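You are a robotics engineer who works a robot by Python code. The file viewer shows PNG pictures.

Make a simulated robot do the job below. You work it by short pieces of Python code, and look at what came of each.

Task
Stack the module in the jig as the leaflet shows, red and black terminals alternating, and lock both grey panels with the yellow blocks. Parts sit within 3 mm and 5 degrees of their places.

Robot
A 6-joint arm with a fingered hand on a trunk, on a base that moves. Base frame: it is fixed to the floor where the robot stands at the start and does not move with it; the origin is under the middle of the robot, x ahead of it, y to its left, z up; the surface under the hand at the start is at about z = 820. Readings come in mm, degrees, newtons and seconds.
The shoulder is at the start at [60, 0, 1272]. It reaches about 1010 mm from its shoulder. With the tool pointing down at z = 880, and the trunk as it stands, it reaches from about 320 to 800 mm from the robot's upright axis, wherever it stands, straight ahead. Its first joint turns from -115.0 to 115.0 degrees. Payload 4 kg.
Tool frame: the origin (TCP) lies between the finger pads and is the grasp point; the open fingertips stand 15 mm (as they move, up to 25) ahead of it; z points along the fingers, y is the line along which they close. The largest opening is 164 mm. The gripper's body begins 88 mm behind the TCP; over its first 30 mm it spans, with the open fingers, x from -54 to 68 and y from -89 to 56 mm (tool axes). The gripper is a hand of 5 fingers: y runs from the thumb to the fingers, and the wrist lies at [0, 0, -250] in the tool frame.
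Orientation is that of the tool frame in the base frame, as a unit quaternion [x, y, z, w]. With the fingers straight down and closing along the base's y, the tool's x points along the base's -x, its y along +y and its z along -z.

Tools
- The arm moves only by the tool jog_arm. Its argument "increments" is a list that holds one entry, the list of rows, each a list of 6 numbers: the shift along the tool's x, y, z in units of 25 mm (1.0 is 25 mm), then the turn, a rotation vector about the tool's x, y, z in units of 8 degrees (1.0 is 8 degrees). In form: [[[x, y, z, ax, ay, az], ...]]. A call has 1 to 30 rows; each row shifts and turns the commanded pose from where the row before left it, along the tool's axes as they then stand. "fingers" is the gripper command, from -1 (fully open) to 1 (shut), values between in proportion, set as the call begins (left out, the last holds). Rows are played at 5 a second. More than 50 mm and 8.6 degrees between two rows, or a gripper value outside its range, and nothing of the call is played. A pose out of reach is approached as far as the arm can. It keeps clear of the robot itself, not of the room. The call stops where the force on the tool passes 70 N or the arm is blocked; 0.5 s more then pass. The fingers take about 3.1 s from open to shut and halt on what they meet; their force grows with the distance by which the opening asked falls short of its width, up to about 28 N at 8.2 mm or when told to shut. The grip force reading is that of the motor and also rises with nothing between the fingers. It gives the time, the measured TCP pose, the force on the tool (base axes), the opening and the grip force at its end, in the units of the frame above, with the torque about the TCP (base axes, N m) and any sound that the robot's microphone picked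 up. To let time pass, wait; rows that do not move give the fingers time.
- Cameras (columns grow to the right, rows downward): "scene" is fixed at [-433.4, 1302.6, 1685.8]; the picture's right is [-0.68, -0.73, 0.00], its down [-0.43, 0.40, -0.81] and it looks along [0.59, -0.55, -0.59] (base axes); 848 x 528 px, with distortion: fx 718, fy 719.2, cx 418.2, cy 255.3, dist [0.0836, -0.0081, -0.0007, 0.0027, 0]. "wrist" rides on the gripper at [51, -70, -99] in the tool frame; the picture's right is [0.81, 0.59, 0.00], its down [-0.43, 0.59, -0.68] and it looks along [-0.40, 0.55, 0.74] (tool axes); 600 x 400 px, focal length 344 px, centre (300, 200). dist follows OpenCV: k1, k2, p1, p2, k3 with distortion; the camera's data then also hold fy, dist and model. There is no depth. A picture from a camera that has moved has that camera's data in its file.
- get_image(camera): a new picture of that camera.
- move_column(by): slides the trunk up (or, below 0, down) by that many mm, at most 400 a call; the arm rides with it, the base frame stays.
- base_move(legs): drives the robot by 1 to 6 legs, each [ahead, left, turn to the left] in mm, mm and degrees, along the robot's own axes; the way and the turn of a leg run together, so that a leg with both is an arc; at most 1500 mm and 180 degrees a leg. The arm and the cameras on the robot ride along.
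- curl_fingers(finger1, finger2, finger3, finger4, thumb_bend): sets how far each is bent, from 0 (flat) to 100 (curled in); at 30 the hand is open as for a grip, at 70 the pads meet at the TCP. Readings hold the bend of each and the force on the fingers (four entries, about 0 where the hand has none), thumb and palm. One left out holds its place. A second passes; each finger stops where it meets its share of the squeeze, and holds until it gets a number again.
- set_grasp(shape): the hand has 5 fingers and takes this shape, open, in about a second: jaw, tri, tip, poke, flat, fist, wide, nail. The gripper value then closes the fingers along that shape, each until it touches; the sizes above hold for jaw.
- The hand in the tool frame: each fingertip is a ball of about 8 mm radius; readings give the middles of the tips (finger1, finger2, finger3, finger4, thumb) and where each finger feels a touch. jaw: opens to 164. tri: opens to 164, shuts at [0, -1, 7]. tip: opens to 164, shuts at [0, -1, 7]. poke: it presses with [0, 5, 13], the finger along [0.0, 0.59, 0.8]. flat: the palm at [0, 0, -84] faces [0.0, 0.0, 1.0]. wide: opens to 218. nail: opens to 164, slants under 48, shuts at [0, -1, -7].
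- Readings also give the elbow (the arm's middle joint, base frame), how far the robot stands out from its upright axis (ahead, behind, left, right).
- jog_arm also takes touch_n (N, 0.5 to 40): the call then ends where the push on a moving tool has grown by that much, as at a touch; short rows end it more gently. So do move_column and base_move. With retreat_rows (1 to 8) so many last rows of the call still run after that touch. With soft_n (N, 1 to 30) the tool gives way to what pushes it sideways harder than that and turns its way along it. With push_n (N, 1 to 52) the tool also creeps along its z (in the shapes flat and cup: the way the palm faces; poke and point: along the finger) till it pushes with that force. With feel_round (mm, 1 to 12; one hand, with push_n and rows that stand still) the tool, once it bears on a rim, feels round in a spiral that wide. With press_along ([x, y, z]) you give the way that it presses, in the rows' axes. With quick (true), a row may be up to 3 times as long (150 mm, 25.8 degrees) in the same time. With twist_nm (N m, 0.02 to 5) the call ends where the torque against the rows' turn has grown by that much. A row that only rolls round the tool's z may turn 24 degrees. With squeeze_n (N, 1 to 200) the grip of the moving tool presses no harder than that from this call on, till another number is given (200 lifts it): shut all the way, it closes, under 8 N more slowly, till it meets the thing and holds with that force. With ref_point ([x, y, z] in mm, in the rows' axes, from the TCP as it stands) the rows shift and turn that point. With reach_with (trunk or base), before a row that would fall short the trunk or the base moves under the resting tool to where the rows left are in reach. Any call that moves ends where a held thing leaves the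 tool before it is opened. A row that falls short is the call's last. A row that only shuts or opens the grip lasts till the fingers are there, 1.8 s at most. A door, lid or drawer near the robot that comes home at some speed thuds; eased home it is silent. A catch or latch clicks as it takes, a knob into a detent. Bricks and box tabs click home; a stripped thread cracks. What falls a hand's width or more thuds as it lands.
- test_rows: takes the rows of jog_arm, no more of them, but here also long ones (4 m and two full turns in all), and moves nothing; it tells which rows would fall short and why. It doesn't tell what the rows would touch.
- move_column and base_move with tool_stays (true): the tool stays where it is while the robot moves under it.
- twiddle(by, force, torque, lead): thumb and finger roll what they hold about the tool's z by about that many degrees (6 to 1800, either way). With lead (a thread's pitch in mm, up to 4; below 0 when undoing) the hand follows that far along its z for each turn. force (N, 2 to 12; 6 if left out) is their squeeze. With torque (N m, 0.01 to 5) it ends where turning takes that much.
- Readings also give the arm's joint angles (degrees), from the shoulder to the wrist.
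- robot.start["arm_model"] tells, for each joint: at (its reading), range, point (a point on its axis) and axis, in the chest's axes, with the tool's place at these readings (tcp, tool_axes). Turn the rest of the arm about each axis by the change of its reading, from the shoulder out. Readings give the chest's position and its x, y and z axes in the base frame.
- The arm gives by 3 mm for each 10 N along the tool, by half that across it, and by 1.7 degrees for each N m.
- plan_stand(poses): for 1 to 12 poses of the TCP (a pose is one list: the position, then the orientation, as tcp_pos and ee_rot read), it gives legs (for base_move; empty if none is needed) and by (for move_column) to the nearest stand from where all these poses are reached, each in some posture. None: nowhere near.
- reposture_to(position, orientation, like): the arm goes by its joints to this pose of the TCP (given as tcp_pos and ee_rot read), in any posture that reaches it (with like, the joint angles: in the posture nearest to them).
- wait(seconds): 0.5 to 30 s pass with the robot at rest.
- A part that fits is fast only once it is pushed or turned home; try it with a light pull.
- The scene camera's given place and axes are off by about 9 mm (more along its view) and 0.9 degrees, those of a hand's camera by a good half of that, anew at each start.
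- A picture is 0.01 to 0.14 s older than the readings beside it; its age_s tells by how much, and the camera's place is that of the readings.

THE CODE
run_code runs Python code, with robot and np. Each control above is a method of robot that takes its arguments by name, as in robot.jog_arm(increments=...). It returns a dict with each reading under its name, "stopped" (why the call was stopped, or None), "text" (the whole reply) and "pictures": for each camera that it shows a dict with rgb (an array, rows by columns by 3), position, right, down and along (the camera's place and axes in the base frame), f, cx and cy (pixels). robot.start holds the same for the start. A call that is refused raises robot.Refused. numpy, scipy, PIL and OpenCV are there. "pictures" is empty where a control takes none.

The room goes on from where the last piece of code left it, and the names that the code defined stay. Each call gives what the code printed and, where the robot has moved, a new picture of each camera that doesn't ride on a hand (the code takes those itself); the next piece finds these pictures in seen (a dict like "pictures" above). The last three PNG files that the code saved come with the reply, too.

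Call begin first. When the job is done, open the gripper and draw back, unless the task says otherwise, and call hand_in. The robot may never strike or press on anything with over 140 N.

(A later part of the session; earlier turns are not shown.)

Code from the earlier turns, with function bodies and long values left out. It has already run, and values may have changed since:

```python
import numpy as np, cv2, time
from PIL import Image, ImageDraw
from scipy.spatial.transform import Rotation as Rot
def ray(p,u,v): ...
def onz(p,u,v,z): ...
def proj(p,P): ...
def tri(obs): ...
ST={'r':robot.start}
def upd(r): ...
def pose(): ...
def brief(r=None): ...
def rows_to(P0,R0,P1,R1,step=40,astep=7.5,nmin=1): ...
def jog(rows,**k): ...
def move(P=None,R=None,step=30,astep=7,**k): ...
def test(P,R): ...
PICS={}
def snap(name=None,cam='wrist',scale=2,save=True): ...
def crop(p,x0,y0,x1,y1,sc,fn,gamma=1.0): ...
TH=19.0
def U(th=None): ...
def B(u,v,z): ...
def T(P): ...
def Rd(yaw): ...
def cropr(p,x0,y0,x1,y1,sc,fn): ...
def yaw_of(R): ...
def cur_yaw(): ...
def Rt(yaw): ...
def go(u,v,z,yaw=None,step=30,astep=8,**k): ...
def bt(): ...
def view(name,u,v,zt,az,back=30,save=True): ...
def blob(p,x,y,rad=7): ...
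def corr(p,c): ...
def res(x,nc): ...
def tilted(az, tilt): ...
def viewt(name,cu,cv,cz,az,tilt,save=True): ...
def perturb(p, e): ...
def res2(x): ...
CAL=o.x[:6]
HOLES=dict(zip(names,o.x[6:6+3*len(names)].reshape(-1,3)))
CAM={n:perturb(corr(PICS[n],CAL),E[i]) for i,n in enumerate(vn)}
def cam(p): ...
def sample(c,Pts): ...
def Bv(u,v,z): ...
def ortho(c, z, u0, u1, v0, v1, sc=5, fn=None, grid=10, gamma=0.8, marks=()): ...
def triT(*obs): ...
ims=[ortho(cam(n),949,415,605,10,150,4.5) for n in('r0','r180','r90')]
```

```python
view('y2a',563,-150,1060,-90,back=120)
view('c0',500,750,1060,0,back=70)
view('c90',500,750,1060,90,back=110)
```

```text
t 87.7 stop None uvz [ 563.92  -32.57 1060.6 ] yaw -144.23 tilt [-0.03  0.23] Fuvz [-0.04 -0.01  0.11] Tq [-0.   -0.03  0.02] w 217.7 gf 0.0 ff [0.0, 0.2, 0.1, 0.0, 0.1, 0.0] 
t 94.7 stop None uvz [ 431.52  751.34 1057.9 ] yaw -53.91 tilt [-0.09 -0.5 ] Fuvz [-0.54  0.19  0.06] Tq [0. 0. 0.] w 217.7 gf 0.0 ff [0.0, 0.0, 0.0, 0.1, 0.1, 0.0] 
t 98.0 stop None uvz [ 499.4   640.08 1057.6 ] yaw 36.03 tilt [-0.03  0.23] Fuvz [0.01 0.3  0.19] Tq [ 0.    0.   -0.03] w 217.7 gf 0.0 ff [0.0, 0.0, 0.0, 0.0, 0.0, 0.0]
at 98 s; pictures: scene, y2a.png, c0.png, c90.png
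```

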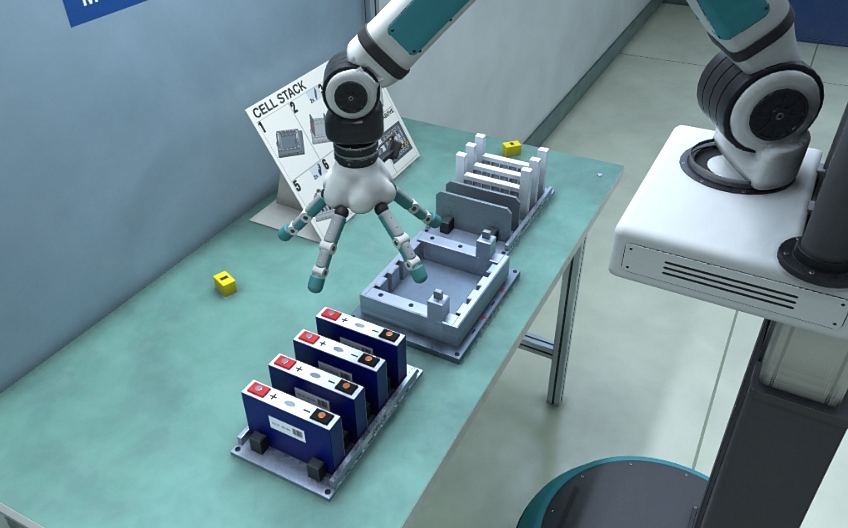

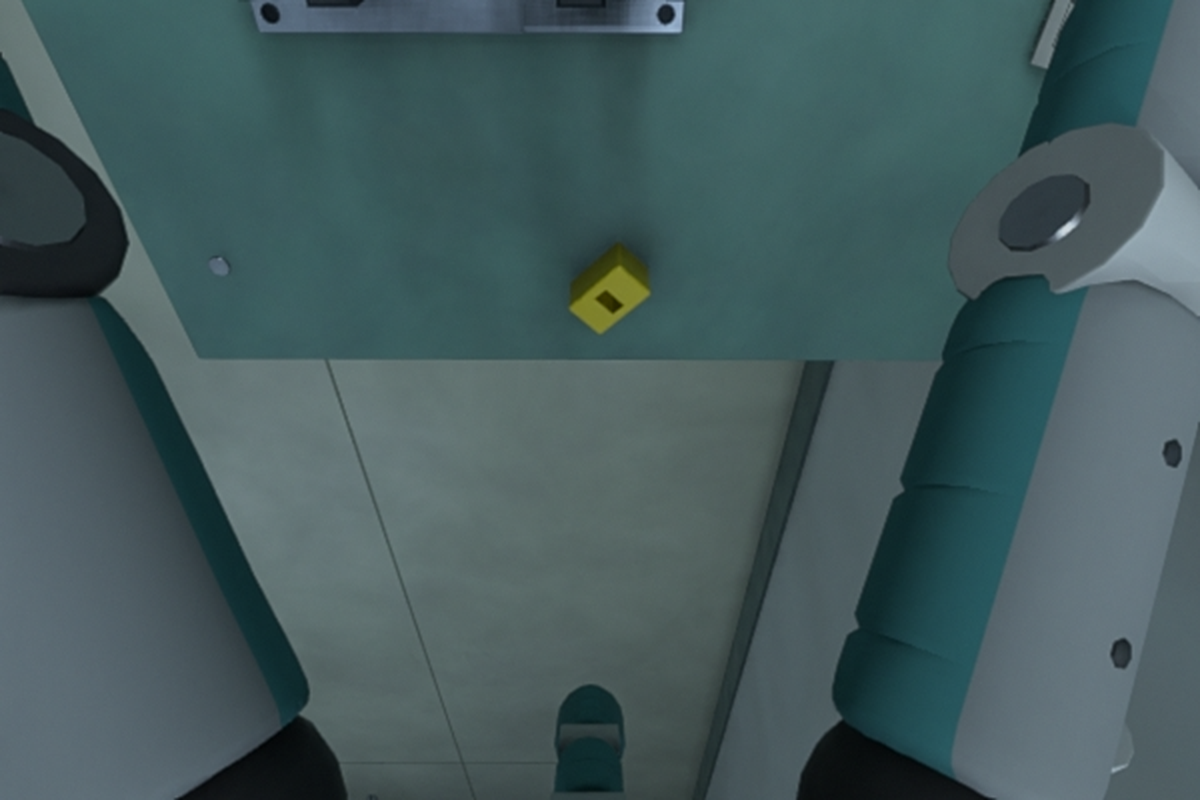

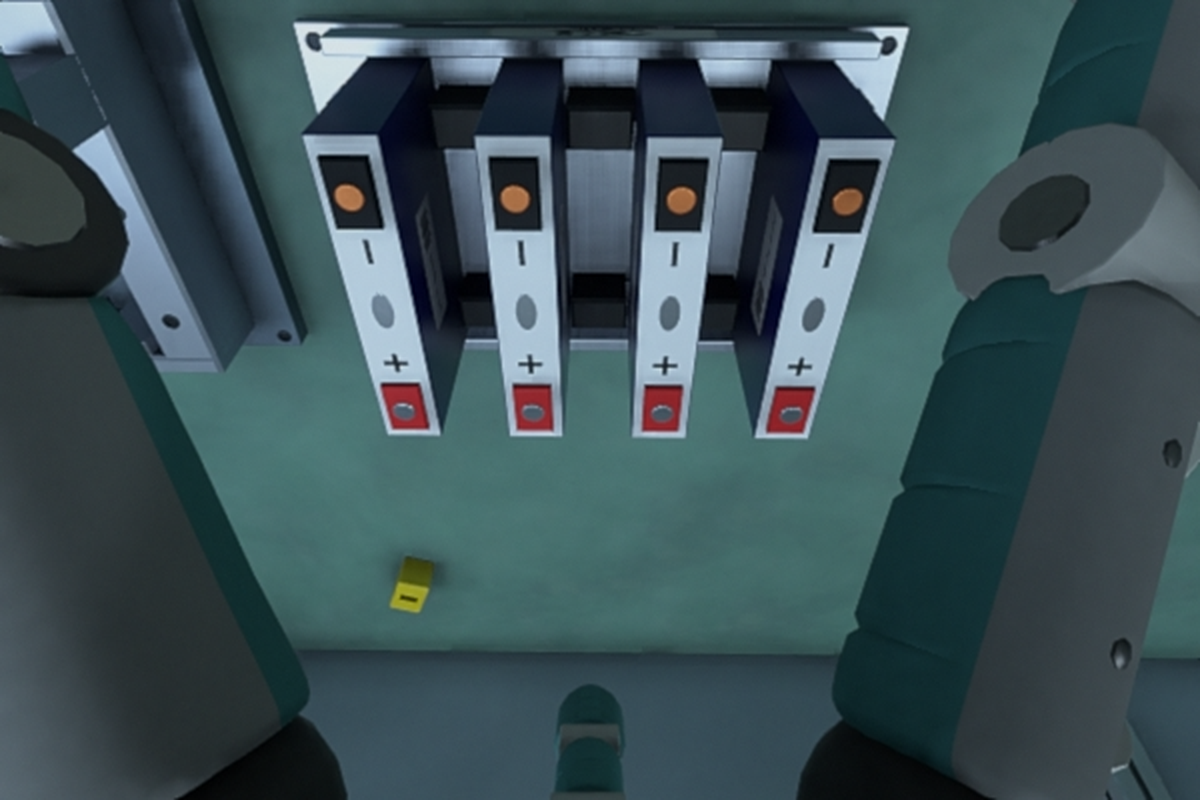

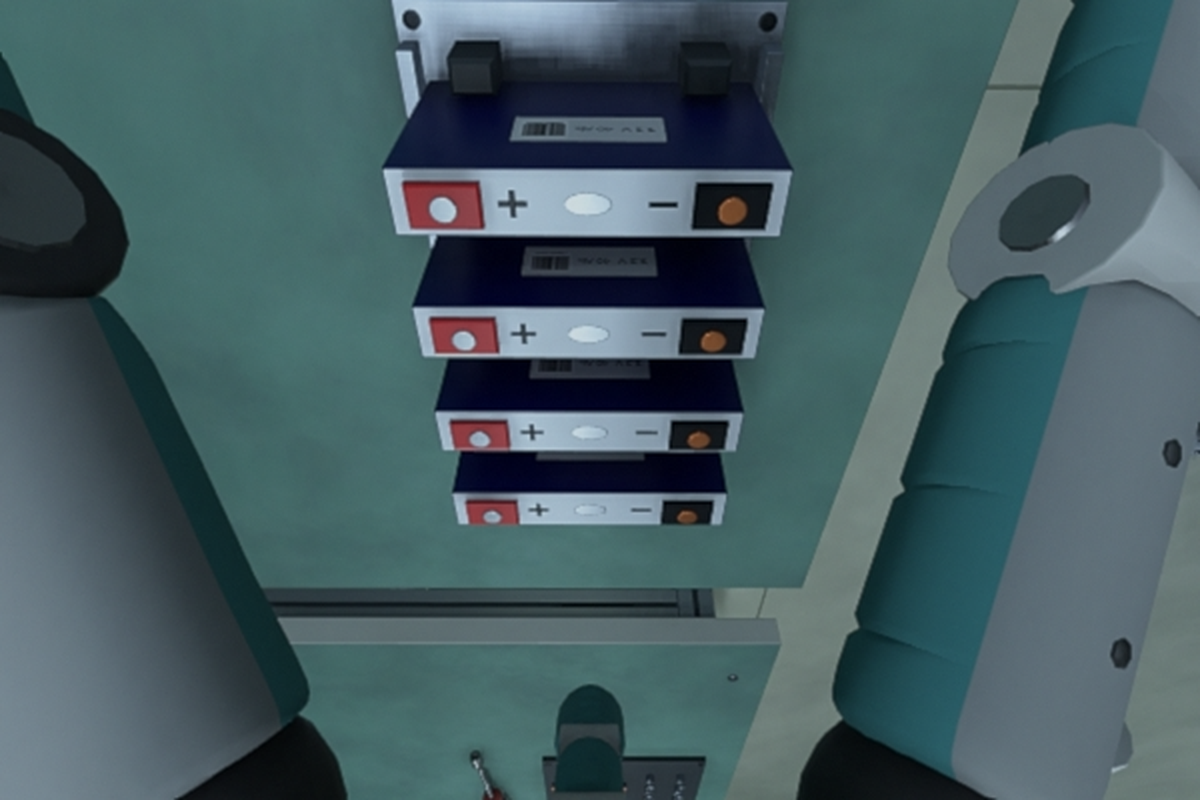

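```python
view('y1a',840,595,1040,0,back=180)
view('c180',500,750,1060,-180,back=70)
```

```text
t 101.4 stop None uvz [ 659.33  592.53 1040.7 ] yaw -54.27 tilt [ 0.34 -0.11] Fuvz [ 0.18 -0.09  0.02] Tq [ 0.03 -0.03 -0.01] w 217.7 gf 0.1 ff [0.0, 0.1, 0.0, 0.1, 0.1, 0.1] 
t 107.1 stop None uvz [ 573.2   745.08 1059.4 ] yaw -227.13 tilt [-0.55  0.63] Fuvz [ 0.09 -0.14  0.33] Tq [ 0.03 -0.02 -0.02] w 217.7 gf 0.1 ff [0.0, 0.1, 0.0, 0.0, 0.1, 0.0]
at 107 s; pictures: scene, y1a.png, c180.png
```

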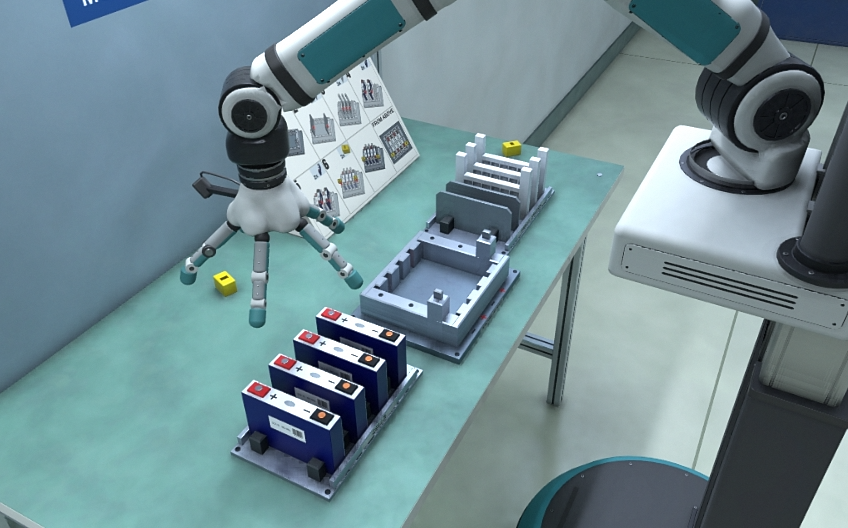

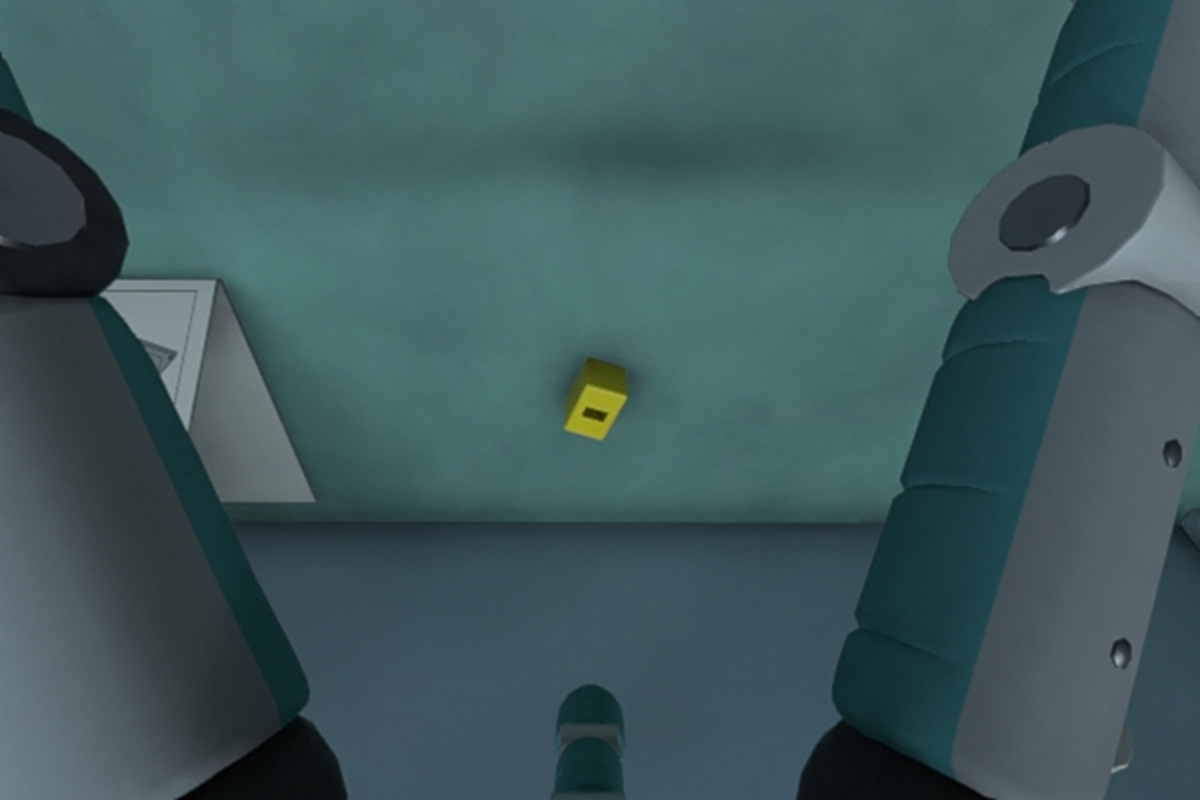

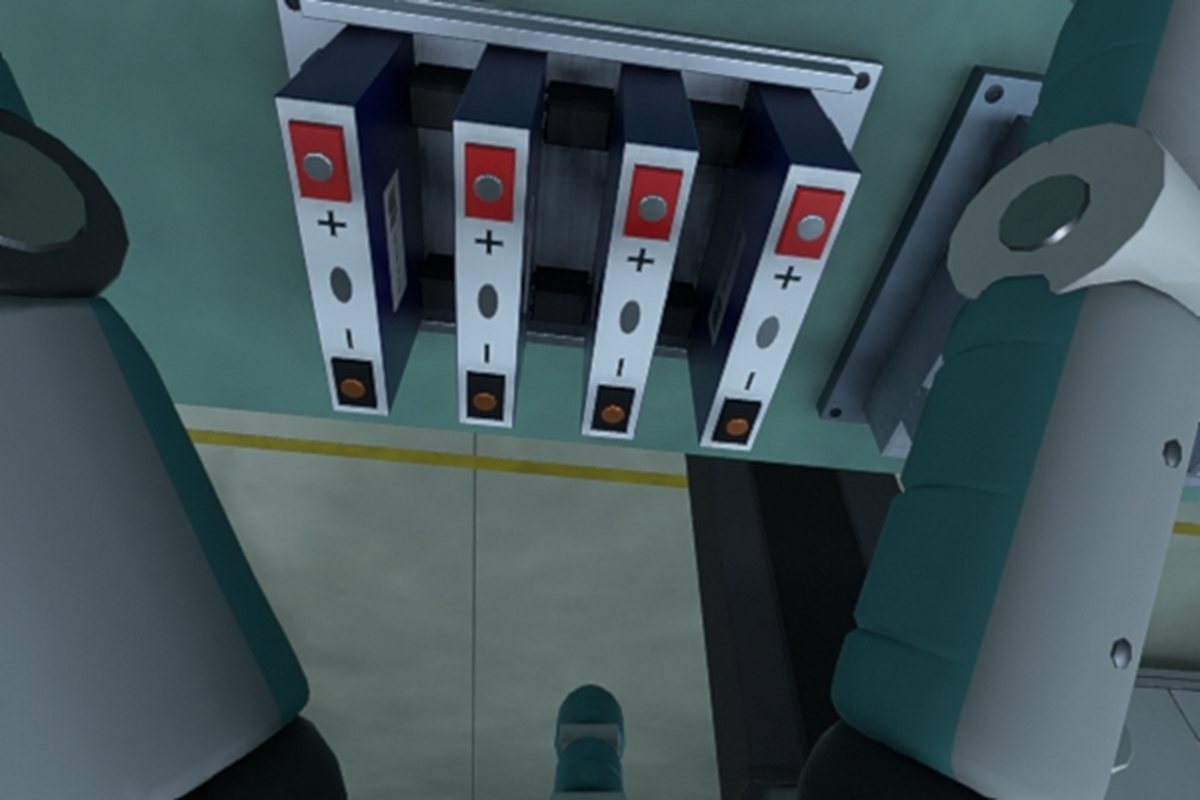

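```python
for n,o in dict(c1=[('c0',383,311),('c90',588,204),('c180',767,331)],c2=[('c0',525,312),('c90',589,334),('c180',630,316)],
 c3=[('c0',670,313),('c90',590,432),('c180',488,301)],c4=[('c0',814,314),('c90',590,510),('c180',342,285)],
 c1a=[('c0',303,134),('c90',792,170),('c180',751,450)],c1b=[('c0',377,135),('c90',780,236),('c180',700,446)],
 c1c=[('c0',388,435),('c90',384,169),('c180',861,173)],c1d=[('c0',440,435),('c90',397,235),('c180',791,164)],
 term=[('c0',348,198),('c90',732,211),('c180',737,427)],
 y1=[('y1a',595,414),('j45',433,583),('c0',408,598)]).items():
    print(n,*triT(*o))
print(T(onz(cam('y2a'),609/2,302/2,846)))
go(480,640,1060,-90);upd(robot.wait(seconds=.5));bt()
def tips(): 
    r=ST['r'];print(r['shape'],'w',r['width'],'bend',r['bend'],'tips',r['fingertips'])
Z=[0,0,0,0,0,0]
ims=[]
for sh in('tri','tip'):
    upd(robot.set_grasp(shape=sh));tips()
    for f in (0.3,0.66,0.9):
        jog([Z],fingers=f);jog([Z]*3);tips()
        if f>.5:
            q=snap(cam='scene');c=proj(q,pose()[0])[0].astype(int)
            ims.append(cv2.resize(q['rgb'][c[1]-110:c[1]+30,c[0]-70:c[0]+70],None,fx=3.5,fy=3.5,interpolation=cv2.INTER_CUBIC))
    snap('w'+sh,scale=1.5)
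Image.fromarray(np.hstack(ims)).save('a.png')
```

```text
c1 [501.47 662.43 925.73] [0.35 0.56 0.48]
c2 [501.34 722.32 925.82] [0.53 0.76 0.57]
c3 [501.07 782.73 925.57] [0.26 0.48 0.54]
c4 [501.03 842.99 925.64] [0.53 0.77 0.78]
c1a [427.61 649.16 925.24] [0.45 0.54 0.65]
c1b [427.38 675.32 925.8 ] [0.33 0.49 0.52]
c1c [574.97 649.51 925.83] [0.19 0.68 0.56]
c1d [574.98 675.46 925.9 ] [0.4  0.61 0.5 ]
term [448.29 662.18 931.3 ] [0.54 0.52 0.25]
y1 [846.57 592.71 848.83] [0.69 0.74 0.92]
[ 573.15 -149.49  846.  ]
t 111.5 stop None uvz [ 479.    640.44 1060.3 ] yaw -89.94 tilt [0.41 0.01] Fuvz [0.18 0.18 0.03] Tq [-0.01  0.01  0.02] w 217.7 gf 0.0 ff [0.1, 0.1, 0.0, 0.0, 0.1, 0.0] 
tri w 163.3 bend [0.0, 29.0, 29.0, 0.0, 3.0] tips [[111.7, -36.1, -10.6], [53.6, 73.3, 6.2], [-54.5, 74.3, 5.7], [-111.8, -36.5, -10.0], [-0.2, -90.0, 7.3]]
tri w 58.5 bend [0.0, 56.0, 56.0, 0.0, 55.0] tips [[113.4, -36.0, -11.5], [21.1, 29.4, 6.5], [-20.1, 28.3, 6.0], [-111.9, -36.5, -10.3], [-0.5, -36.5, 5.7]]
tri w 27.4 bend [0.0, 63.0, 64.0, 0.0, 63.0] tips [[112.5, -37.7, -11.4], [12.8, 17.5, 6.4], [-12.8, 16.4, 5.9], [-110.8, -36.1, -9.3], [0.3, -21.6, 7.2]]
tri w 7.5 bend [0.0, 68.0, 68.0, 0.0, 68.0] tips [[112.7, -37.4, -10.7], [8.7, 8.7, 6.6], [-6.6, 9.8, 7.3], [-110.8, -36.1, -9.3], [0.2, -12.0, 6.7]]
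tip w 155.4 bend [0.0, 32.0, 31.0, 0.0, 32.0] tips [[112.7, -37.4, -10.7], [51.2, 70.2, 7.2], [-50.6, 70.6, 8.6], [-112.9, -36.0, -9.3], [-0.1, -88.8, 8.3]]
tip w 56.4 bend [0.0, 56.0, 56.0, 0.0, 56.0] tips [[110.0, -34.6, -7.9], [21.9, 28.6, 7.0], [-22.4, 29.4, 7.4], [-110.8, -35.5, -8.9], [0.9, -37.5, 7.1]]
tip w 27.2 bend [0.0, 63.0, 63.0, 4.0, 63.0] tips [[110.9, -36.0, -8.3], [13.0, 18.4, 7.4], [-13.0, 17.5, 6.8], [-110.1, -36.4, -8.7], [0.0, -21.9, 7.6]]
tip w 8.5 bend [4.0, 68.0, 68.0, 0.0, 68.0] tips [[110.2, -34.8, -8.2], [6.5, 8.8, 5.8], [-7.9, 10.1, 6.1], [-112.4, -35.8, -10.0], [0.4, -12.0, 5.7]]
at 129 s; pictures: scene, wtri.png, wtip.png, a.png
```

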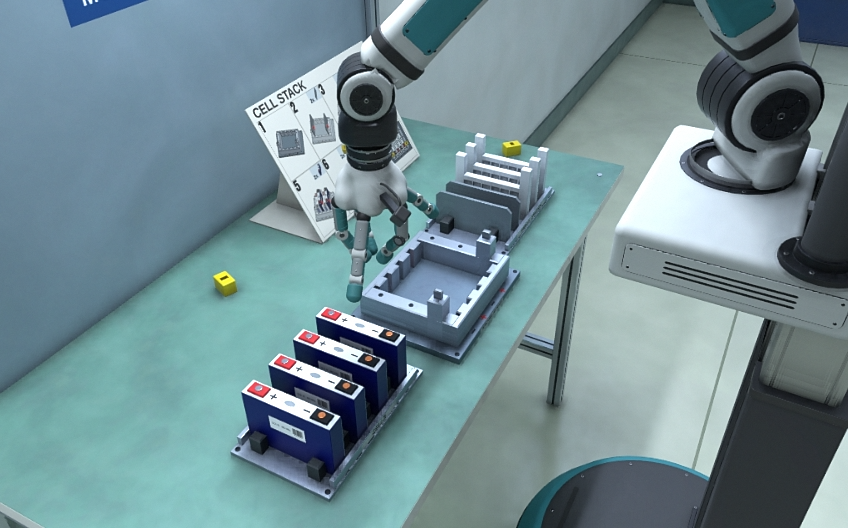

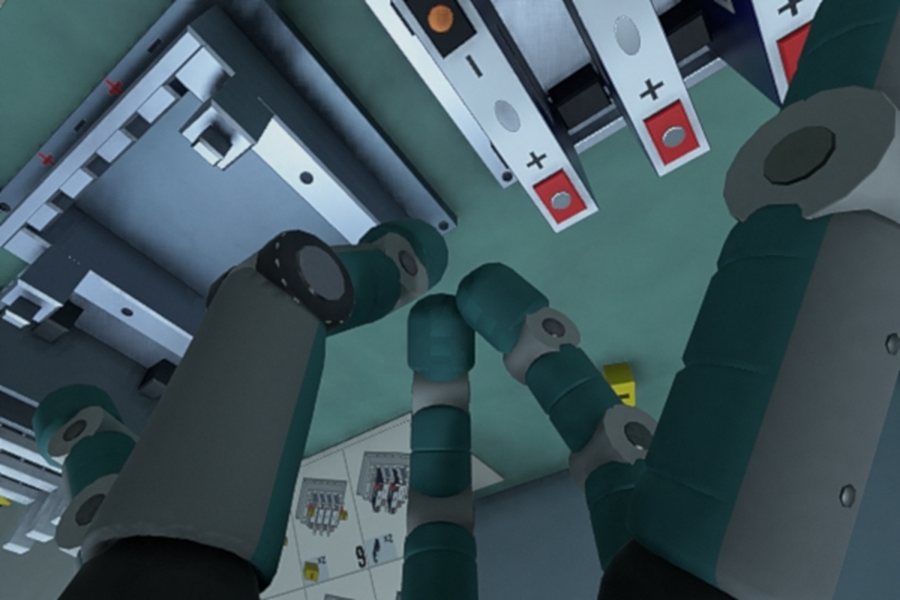

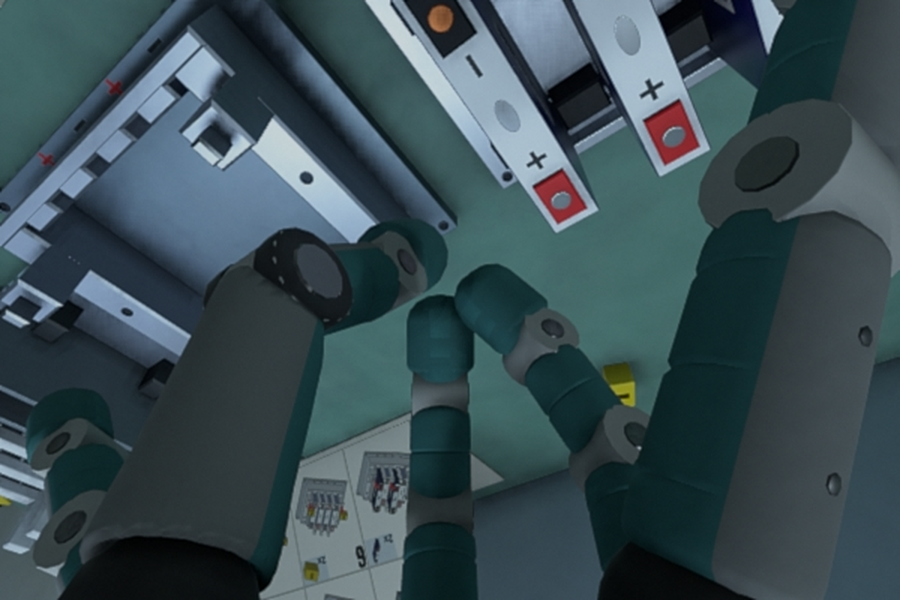

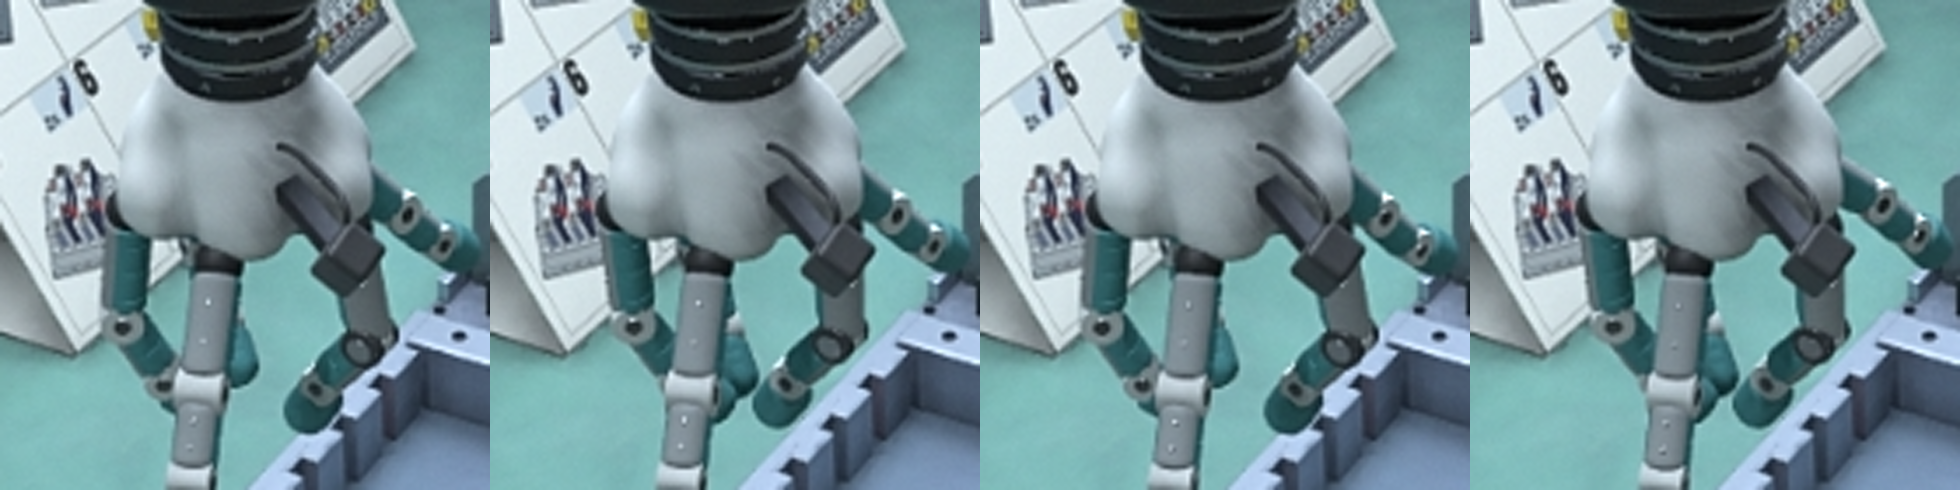

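```python
def settle(): return upd(robot.wait(seconds=0.5))
def fine(u,v,z,yaw,n=2,tol=0.6,R=None,**k):
    R=Rt(yaw) if R is None else R
    for i in range(n):
        P,Rc=pose();e=B(u,v,z)-P;ea=np.degrees((Rc.inv()*R).magnitude())
        if np.linalg.norm(e)<tol and ea<0.3: break
        jog(rows_to(P,Rc,B(u,v,z),R,step=10,astep=3)+[Z],**k);settle()
def fw(w): return float(np.clip(1-w/82,-1,1))
def grip(w,**k):
    jog([Z],fingers=fw(w),**k);return jog([Z]*3)
def boxlines(c,dims,R=None):
    s=np.array([[i,j,k] for i in(-.5,.5) for j in(-.5,.5) for k in(-.5,.5)])*dims
    return s,[(a,b) for a in range(8) for b in range(a) if bin(a^b).count('1')==1]
def overlay(c,boxes,fn,sc=2,roi=None,gamma=.8):
    im=(255*(c['rgb']/255.)**gamma).astype(np.uint8)
    I=Image.fromarray(im).resize((int(im.shape[1]*sc),int(im.shape[0]*sc)),Image.BICUBIC);d=ImageDraw.Draw(I,'RGBA')
    for bx in boxes:
        cen,dims,col=bx[:3];Rb=bx[3] if len(bx)>3 else Rot.from_euler('z',TH,degrees=True)
        s_,ed=boxlines(None,np.array(dims,float))
        Pw=np.array(cen)+Rb.apply(s_)
        for a,b in ed:
            L=np.linspace(Pw[a],Pw[b],12);L=L[(L-c['position'])@c['along']>20]
            if len(L)>1: d.line([tuple(x) for x in proj(c,L)*sc],fill=col)
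    if roi: I=I.crop([int(x*sc) for x in roi])
    I.save(fn)
RED=(255,0,0,200);YEL=(255,255,0,200);CY=(0,255,255,200)
upd(robot.set_grasp(shape='tri'))
go(500,400,1040,-180,fingers=fw(25));go(510.3,216.7,1000,-180);settle();fine(510.3,216.7,960,-180);bt();tips()
p=snap('a1',save=False)
overlay(cam(p),[(B(510.3,217.9,868),(166,6,80),RED),(B(510.3,171.9,868),(166,6,80),RED)],'a.png')
```

```text
t 138.4 stop None uvz [509.93 216.69 959.5 ] yaw -180.13 tilt [ 0.11 -0.02] Fuvz [ 0.02 -0.12  0.21] Tq [-0.02 -0.   -0.02] w 25.2 gf 0.1 ff [0.0, 0.0, 0.0, 0.0, 0.0, 0.0] 
tri w 25.2 bend [9.0, 64.0, 64.0, 0.0, 64.0] tips [[108.1, -34.6, -6.7], [12.1, 15.6, 5.9], [-11.9, 15.7, 5.6], [-112.3, -36.6, -11.3], [-0.2, -20.9, 6.8]]
at 138 s; pictures: scene, a.png
```

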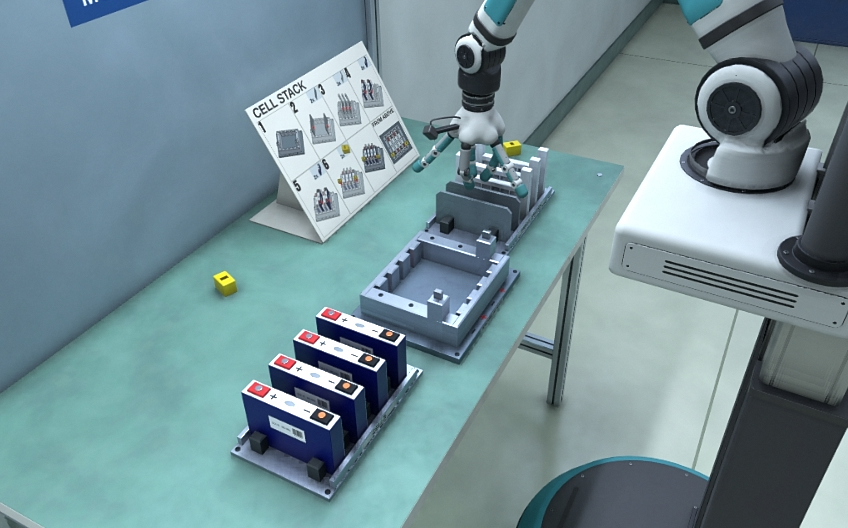

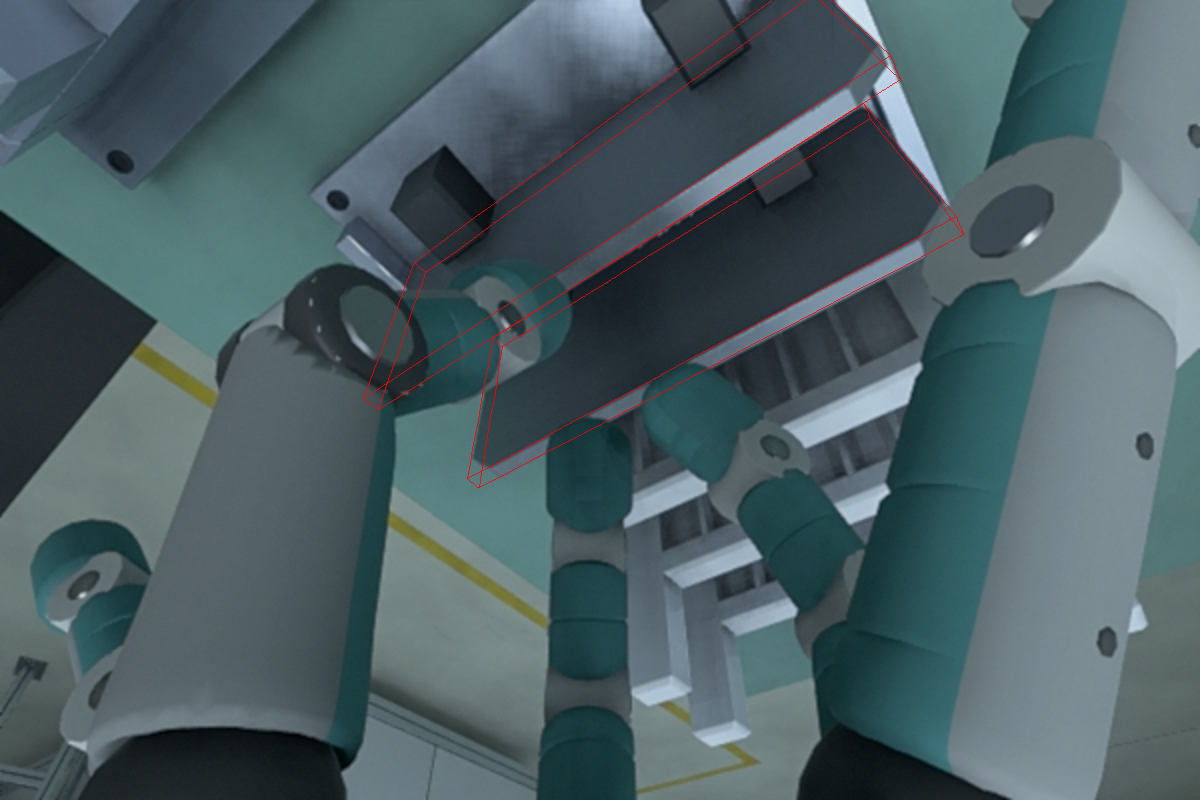

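```python
go(510.3,216.7,905,-180,step=8,touch_n=4);settle();fine(510.3,216.7,905,-180);bt()
jog([Z],fingers=1,squeeze_n=20);r=jog([Z]*4);bt();tips();print(r['text'])
p=snap('a2',save=False)
overlay(cam(p),[(B(510.3,217.9,868),(166,6,80),RED),(B(510.3,171.9,868),(166,6,80),RED)],'a.png')
```

```text
t 143.8 stop None uvz [510.34 216.65 905.  ] yaw -180.00 tilt [-0.15 -0.21] Fuvz [ 0.27  0.   -0.19] Tq [0.   0.   0.02] w 25.2 gf 0.0 ff [0.1, 0.0, 0.0, 0.1, 0.0, 0.0] 
t 147.2 stop None uvz [510.74 218.74 905.7 ] yaw -179.89 tilt [0.13 0.09] Fuvz [ 0.25 -0.11  0.16] Tq [-0.04  0.    0.02] w 4.2 gf 20.2 ff [0.0, 13.9, 13.9, 0.0, 18.5, 0.0] 
tri w 4.2 bend [27.0, 70.0, 70.0, 26.0, 69.0] tips [[89.0, -29.1, 5.3], [5.9, 6.8, 6.3], [-6.5, 7.4, 5.7], [-89.3, -29.1, 5.2], [0.0, -8.0, 5.9]]
clock: 147.2
tcp_pos: [411.7, 373.1, 905.7]
ee_rot: [0.986, 0.166, 0.001, -0.001]
force: [-0.1, -0.6, -0.3]
mean force: [0.27, -0.02, 0.16]
torque: [-0.04, -0.01, 0.02]
width: 4.2
gripper_force: 20.2
shape: tri
bend: [27.0, 70.0, 70.0, 26.0, 69.0]
finger forces: [0.0, 13.9, 13.9, 0.0, 18.5, 0.0]
fingertips: [[89.0, -29.1, 5.3], [5.9, 6.8, 6.3], [-6.5, 7.4, 5.7], [-89.3, -29.1, 5.2], [0.0, -8.0, 5.9]]
touch: [-, [4.4, 4.1, 5.8], [-4.3, 3.8, 6.3], -, [-0.1, -4.6, 6.5]]
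joint angles: [17.6, 42.8, 0.0, 111.6, 0.2, 25.4, 71.7]
elbow: [200.9, 368.2, 1504.0]
joints allow a turn about the tool's z of: [100.0, -240.0]
trunk travel left (down, up): [-800.0, 190.0]
robot x, y, heading: [-125.7, 345.3, 18.5]
stands out: [619.0, 319.0, 308.0, 318.0]
chest position: [-122.7, 346.9, 1271.9]
chest axes: [[0.9487, 0.316, -0.0017], [-0.316, 0.9487, -0.0002], [0.0016, 0.0007, 1.0]]
at 147 s; pictures: scene, a.png
```

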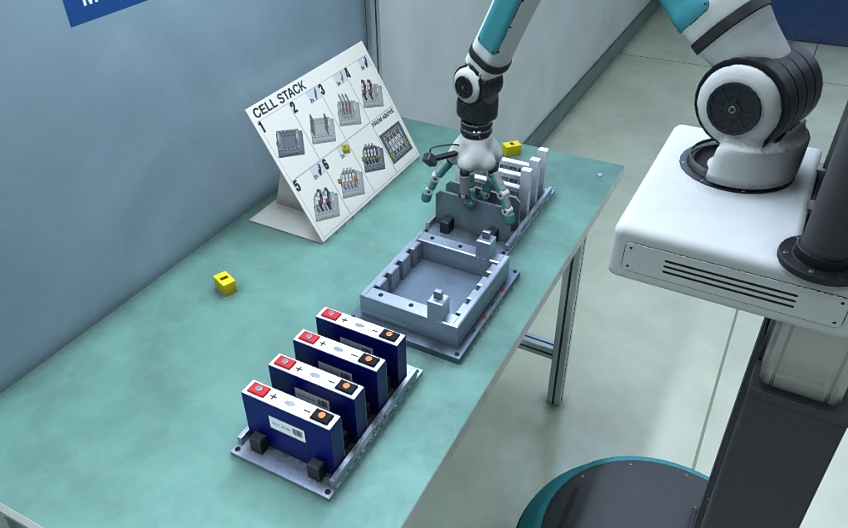

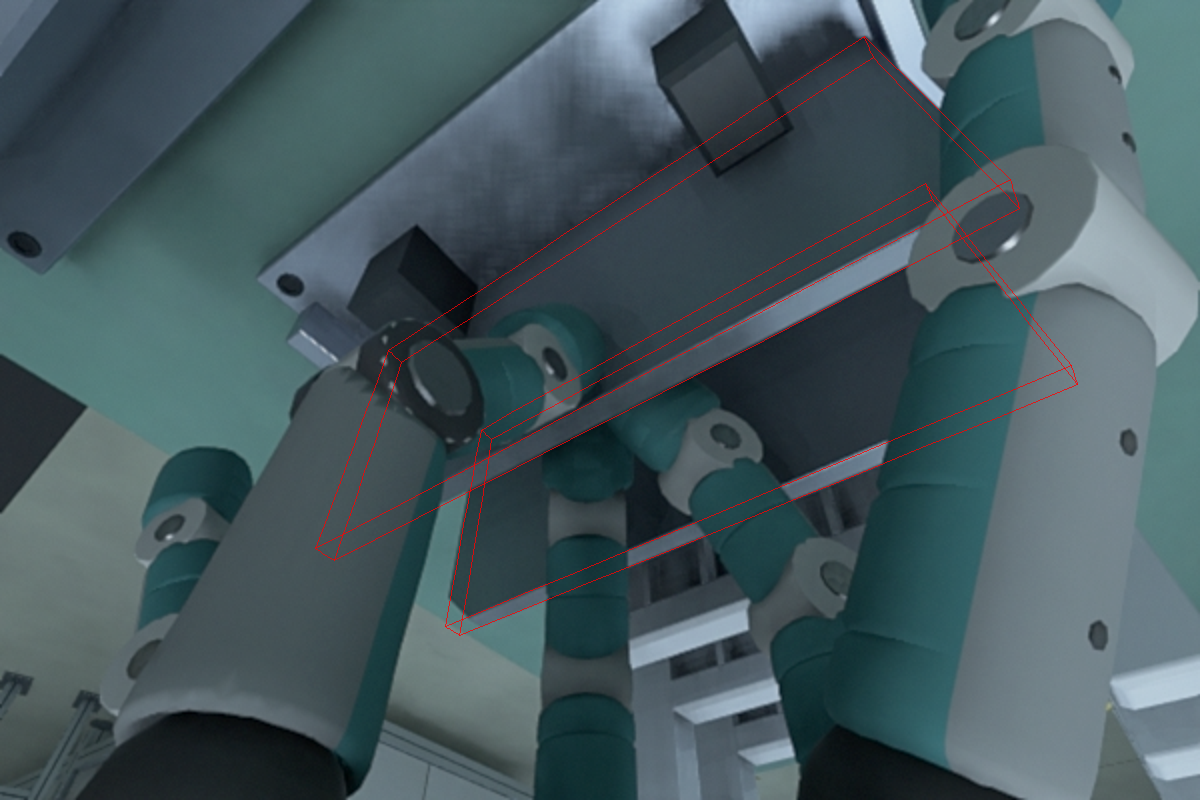

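```python
def lift(dz,step=8,**k):
    P,R=pose();n=int(np.ceil(abs(dz)/step));d=R.inv().apply([0,0,dz/n])/25
    return jog([[*map(float,d),0,0,0]]*n,**k)
lift(35,step=6);settle();bt();tips()
lift(90,step=15);settle();bt();tips()
upd(robot.wait(seconds=3));tips()
p=snap('a3',save=False);P,R=pose()
overlay(cam(p),[(P+B(-0.4,-0.8,868-905.7),(166,6,80),RED)],'a.png')
```

```text
t 149.4 stop None uvz [511.47 218.7  939.7 ] yaw -179.89 tilt [0.13 0.09] Fuvz [-0.38  0.18 -1.66] Tq [-0.05 -0.08  0.02] w 4.2 gf 19.9 ff [0.0, 14.1, 14.0, 0.0, 18.6, 0.1] 
tri w 4.2 bend [27.0, 70.0, 70.0, 26.0, 69.0] tips [[89.0, -29.1, 5.3], [5.9, 6.8, 6.3], [-6.5, 7.4, 5.7], [-89.3, -29.1, 5.2], [0.0, -8.0, 5.9]]
t 151.7 stop None uvz [ 510.32  218.14 1028.6 ] yaw -179.89 tilt [0.13 0.09] Fuvz [-0.59 -0.39 -2.02] Tq [ 0.01  0.01 -0.02] w 4.5 gf 20.2 ff [0.1, 14.2, 14.3, 0.1, 18.2, 0.1] 
tri w 4.5 bend [27.0, 69.0, 69.0, 26.0, 69.0] tips [[89.0, -29.1, 5.3], [5.6, 8.0, 6.4], [-5.9, 7.6, 5.4], [-89.3, -29.1, 5.2], [-0.5, -7.7, 5.9]]
tri w 4.0 bend [27.0, 69.0, 69.0, 26.0, 69.0] tips [[89.0, -29.1, 5.3], [5.9, 7.7, 7.2], [-5.7, 7.7, 7.1], [-89.3, -29.1, 5.2], [-0.5, -7.7, 5.9]]
at 155 s; pictures: scene, a.png
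```

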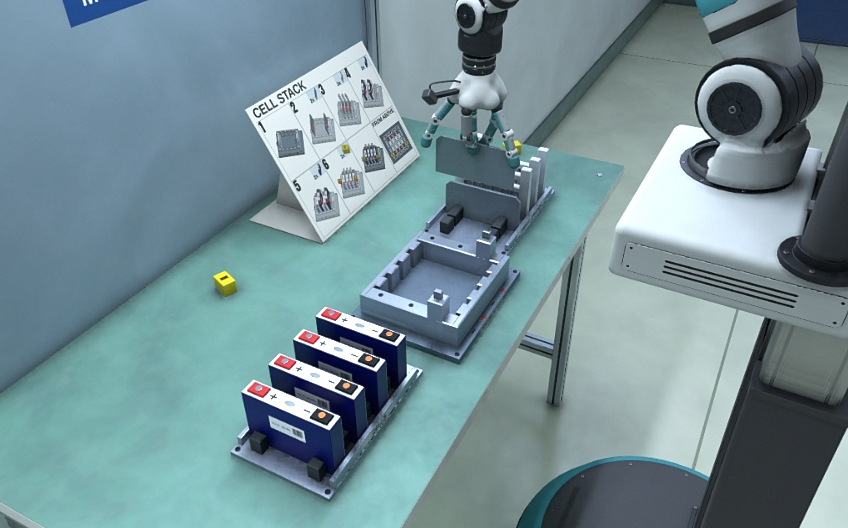

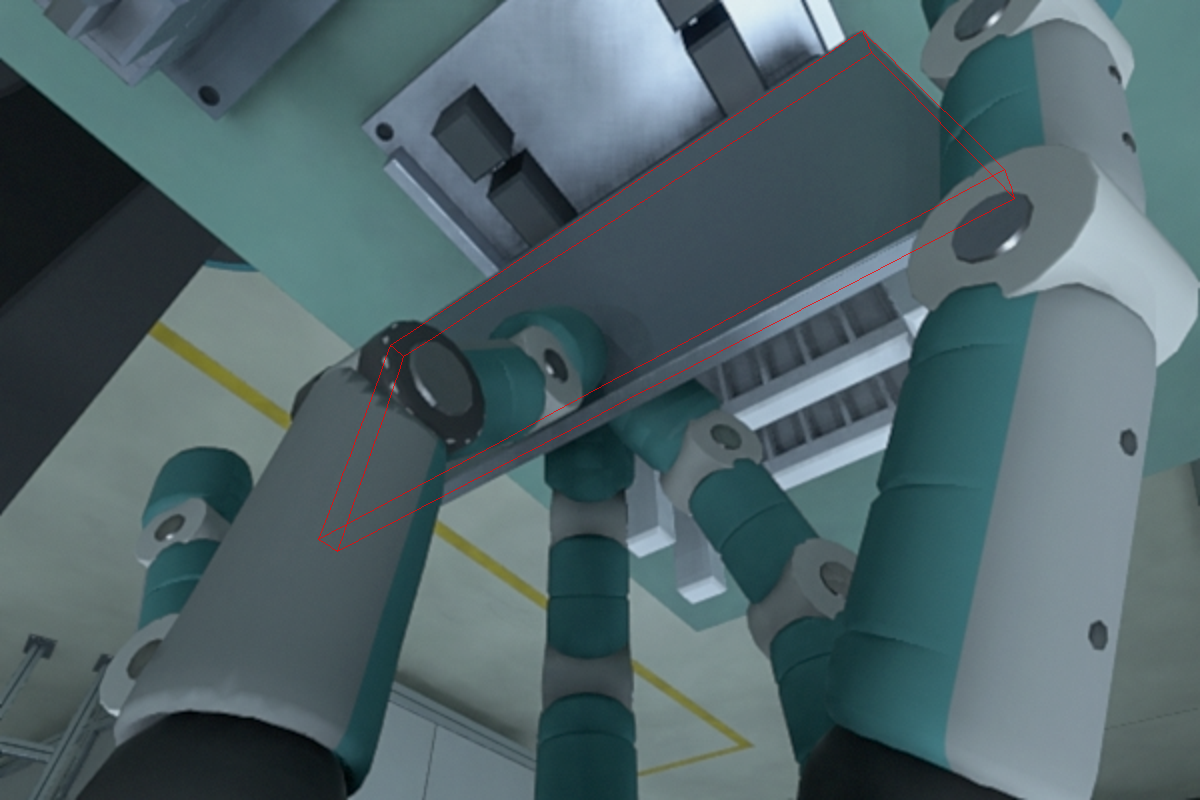

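```python
RT=Rot.from_euler('z',TH,degrees=True)
def camR(c): return Rot.from_matrix(np.c_[c['right'],c['down'],c['along']])
HELD={}
def hold(p,uvz,dims,Rp=None):
    c=cam(p);Rc=camR(c);Rp=RT if Rp is None else Rp
    HELD.update(t=Rc.inv().apply(B(*uvz)-c['position']),R=Rc.inv()*Rp,dims=np.array(dims,float))
def part(c):
    Rc=camR(c);return c['position']+Rc.apply(HELD['t']),Rc*HELD['R']
def partinfo(c):
    P,R=part(c);bot=P+R.apply([0,0,-HELD['dims'][2]/2]);Rr=RT.inv()*R
    if Rr.apply([1,0,0])[0]<0: Rr=Rr*Rot.from_euler('z',180,degrees=True)
    return T(bot),np.degrees(Rr.as_rotvec())
JU,JV=480.8,437.65
JIG=[(B(JU+s*80.8,JV+k*42.07,878.9),(9,23.7,.01),CY) for s in(-1,1) for k in(-1.5,-.5,.5,1.5)]+[(B(JU,JV+s*97.6,878.9),(169,24.8,.01),CY) for s in(-1,1)]+[(HOLES[k],(1,1,.01),YEL) for k in('Lf','Lm','Rf','Rm')]
def look(name,extra=(),fn='a.png',**k):
    p=snap(name,save=False);c=cam(p);P,R=part(c)
    overlay(c,[(P,HELD['dims'],RED,R)]+JIG+list(extra),fn,**k);print(name,'part bottom',*partinfo(c));return c
hold('a2',(510.3,217.9,868),(166,6,80))
for n in PICS:
    p=PICS[n];P,R=p['tcp']
    if n in('a1','a2','a3','c0','c90','j0','j90','r0'): print(n,R.inv().apply(p['position']-P),np.degrees((R.inv()*camR(p)).as_rotvec()))
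go(480.8,515,1030,-180,step=20);settle();bt()
go(480.8,515,1000,-180,step=10,touch_n=3);settle();bt()
c=look('a4')
```

```text
c0 [ 51.58 -69.64 -99.98] [-41.28 -13.45  34.32]
j90 [ 51.04 -69.37 -98.71] [-41.12 -13.45  34.28]
j0 [  50.5   -68.68 -100.28] [-41.06 -13.47  34.4 ]
r0 [ 50.62 -68.63 -99.99] [-41.01 -13.35  34.45]
c90 [  49.73  -68.73 -100.34] [-41.28 -13.31  34.35]
a1 [ 50.74 -68.71 -99.32] [-41.25 -13.27  34.49]
a2 [ 50.1  -69.56 -98.27] [-41.35 -13.42  34.28]
a3 [  50.    -68.96 -100.77] [-41.28 -13.52  34.36]
t 158.7 stop None uvz [ 482.06  514.49 1031.6 ] yaw -180.00 tilt [-0.09  0.13] Fuvz [ 0.13 -0.29 -2.19] Tq [ 0.02 -0.03  0.01] w 3.8 gf 20.2 ff [0.0, 14.1, 14.3, 0.0, 17.3, 0.0] 
t 161.6 stop None uvz [ 479.4   514.13 1000.1 ] yaw -180.00 tilt [-0.09  0.13] Fuvz [ 0.1   0.09 -1.81] Tq [-0.02  0.05  0.  ] w 3.8 gf 19.6 ff [0.0, 14.2, 14.5, 0.1, 17.3, 0.0] 
a4 part bottom [480.69 514.07 922.7 ] [ 0.13  0.29 -0.04]
at 162 s; pictures: scene, a.png
```

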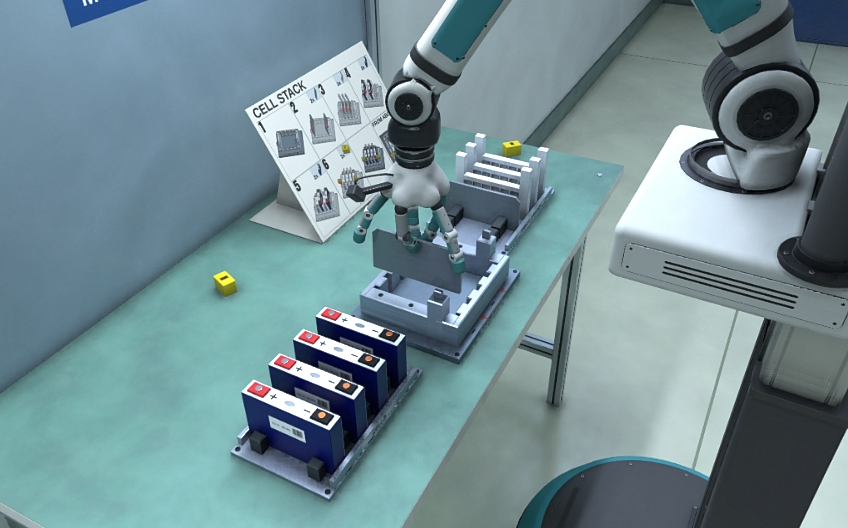

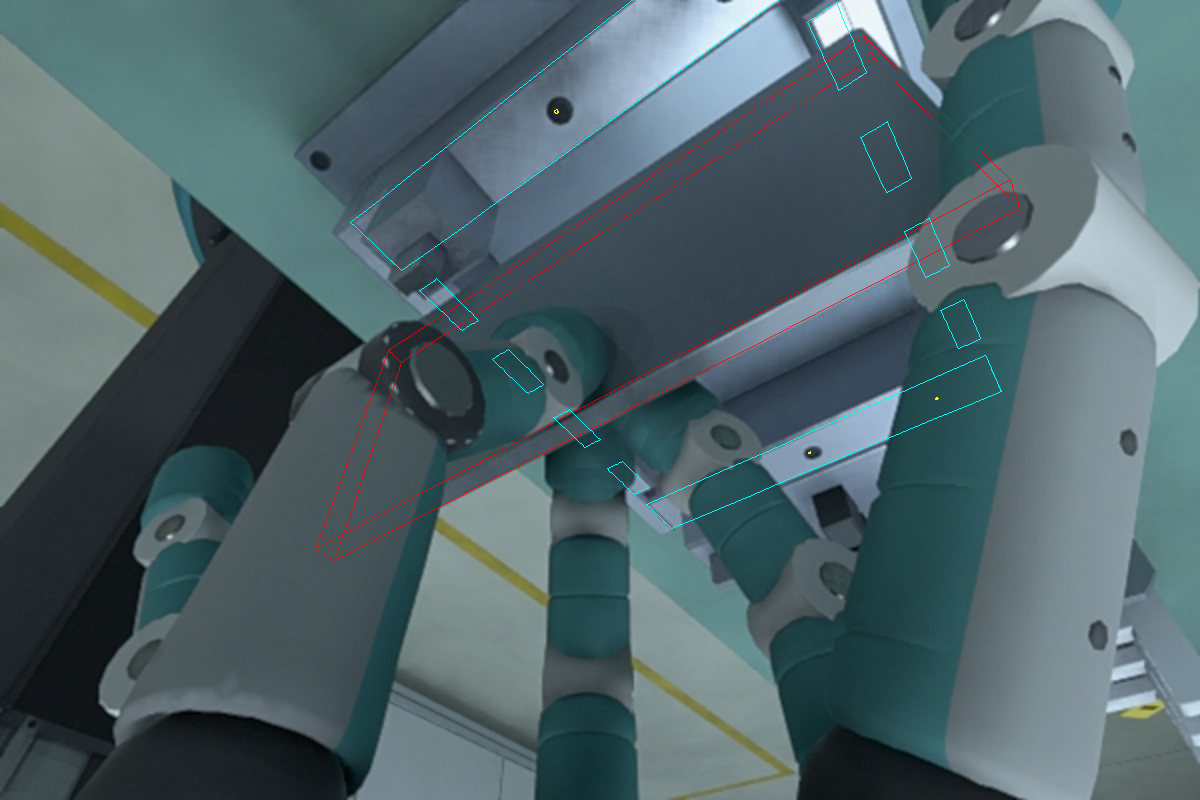

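```python
ims=[]
for n in('a2','a3','a4'):
    c=cam(n);P,R=part(c)
    overlay(c,[(P,HELD['dims'],RED,R)],'t.png',sc=6,roi=(350,0,480,140),gamma=.6);ims.append(np.array(Image.open('t.png')))
Image.fromarray(np.hstack(ims)).save('a.png')
c=cam('a1');overlay(c,[(B(510.3,217.9,868),(166,6,80),RED)],'b.png',sc=5,roi=(170,0,460,220),gamma=.6)
c=cam('jm90');overlay(c,[(B(510.3,217.9,868),(166,6,80),RED)],'c.png',sc=8,roi=(260,185,430,290),gamma=.6)
```

```text
at 162 s; pictures: t.png, b.png, c.png
```

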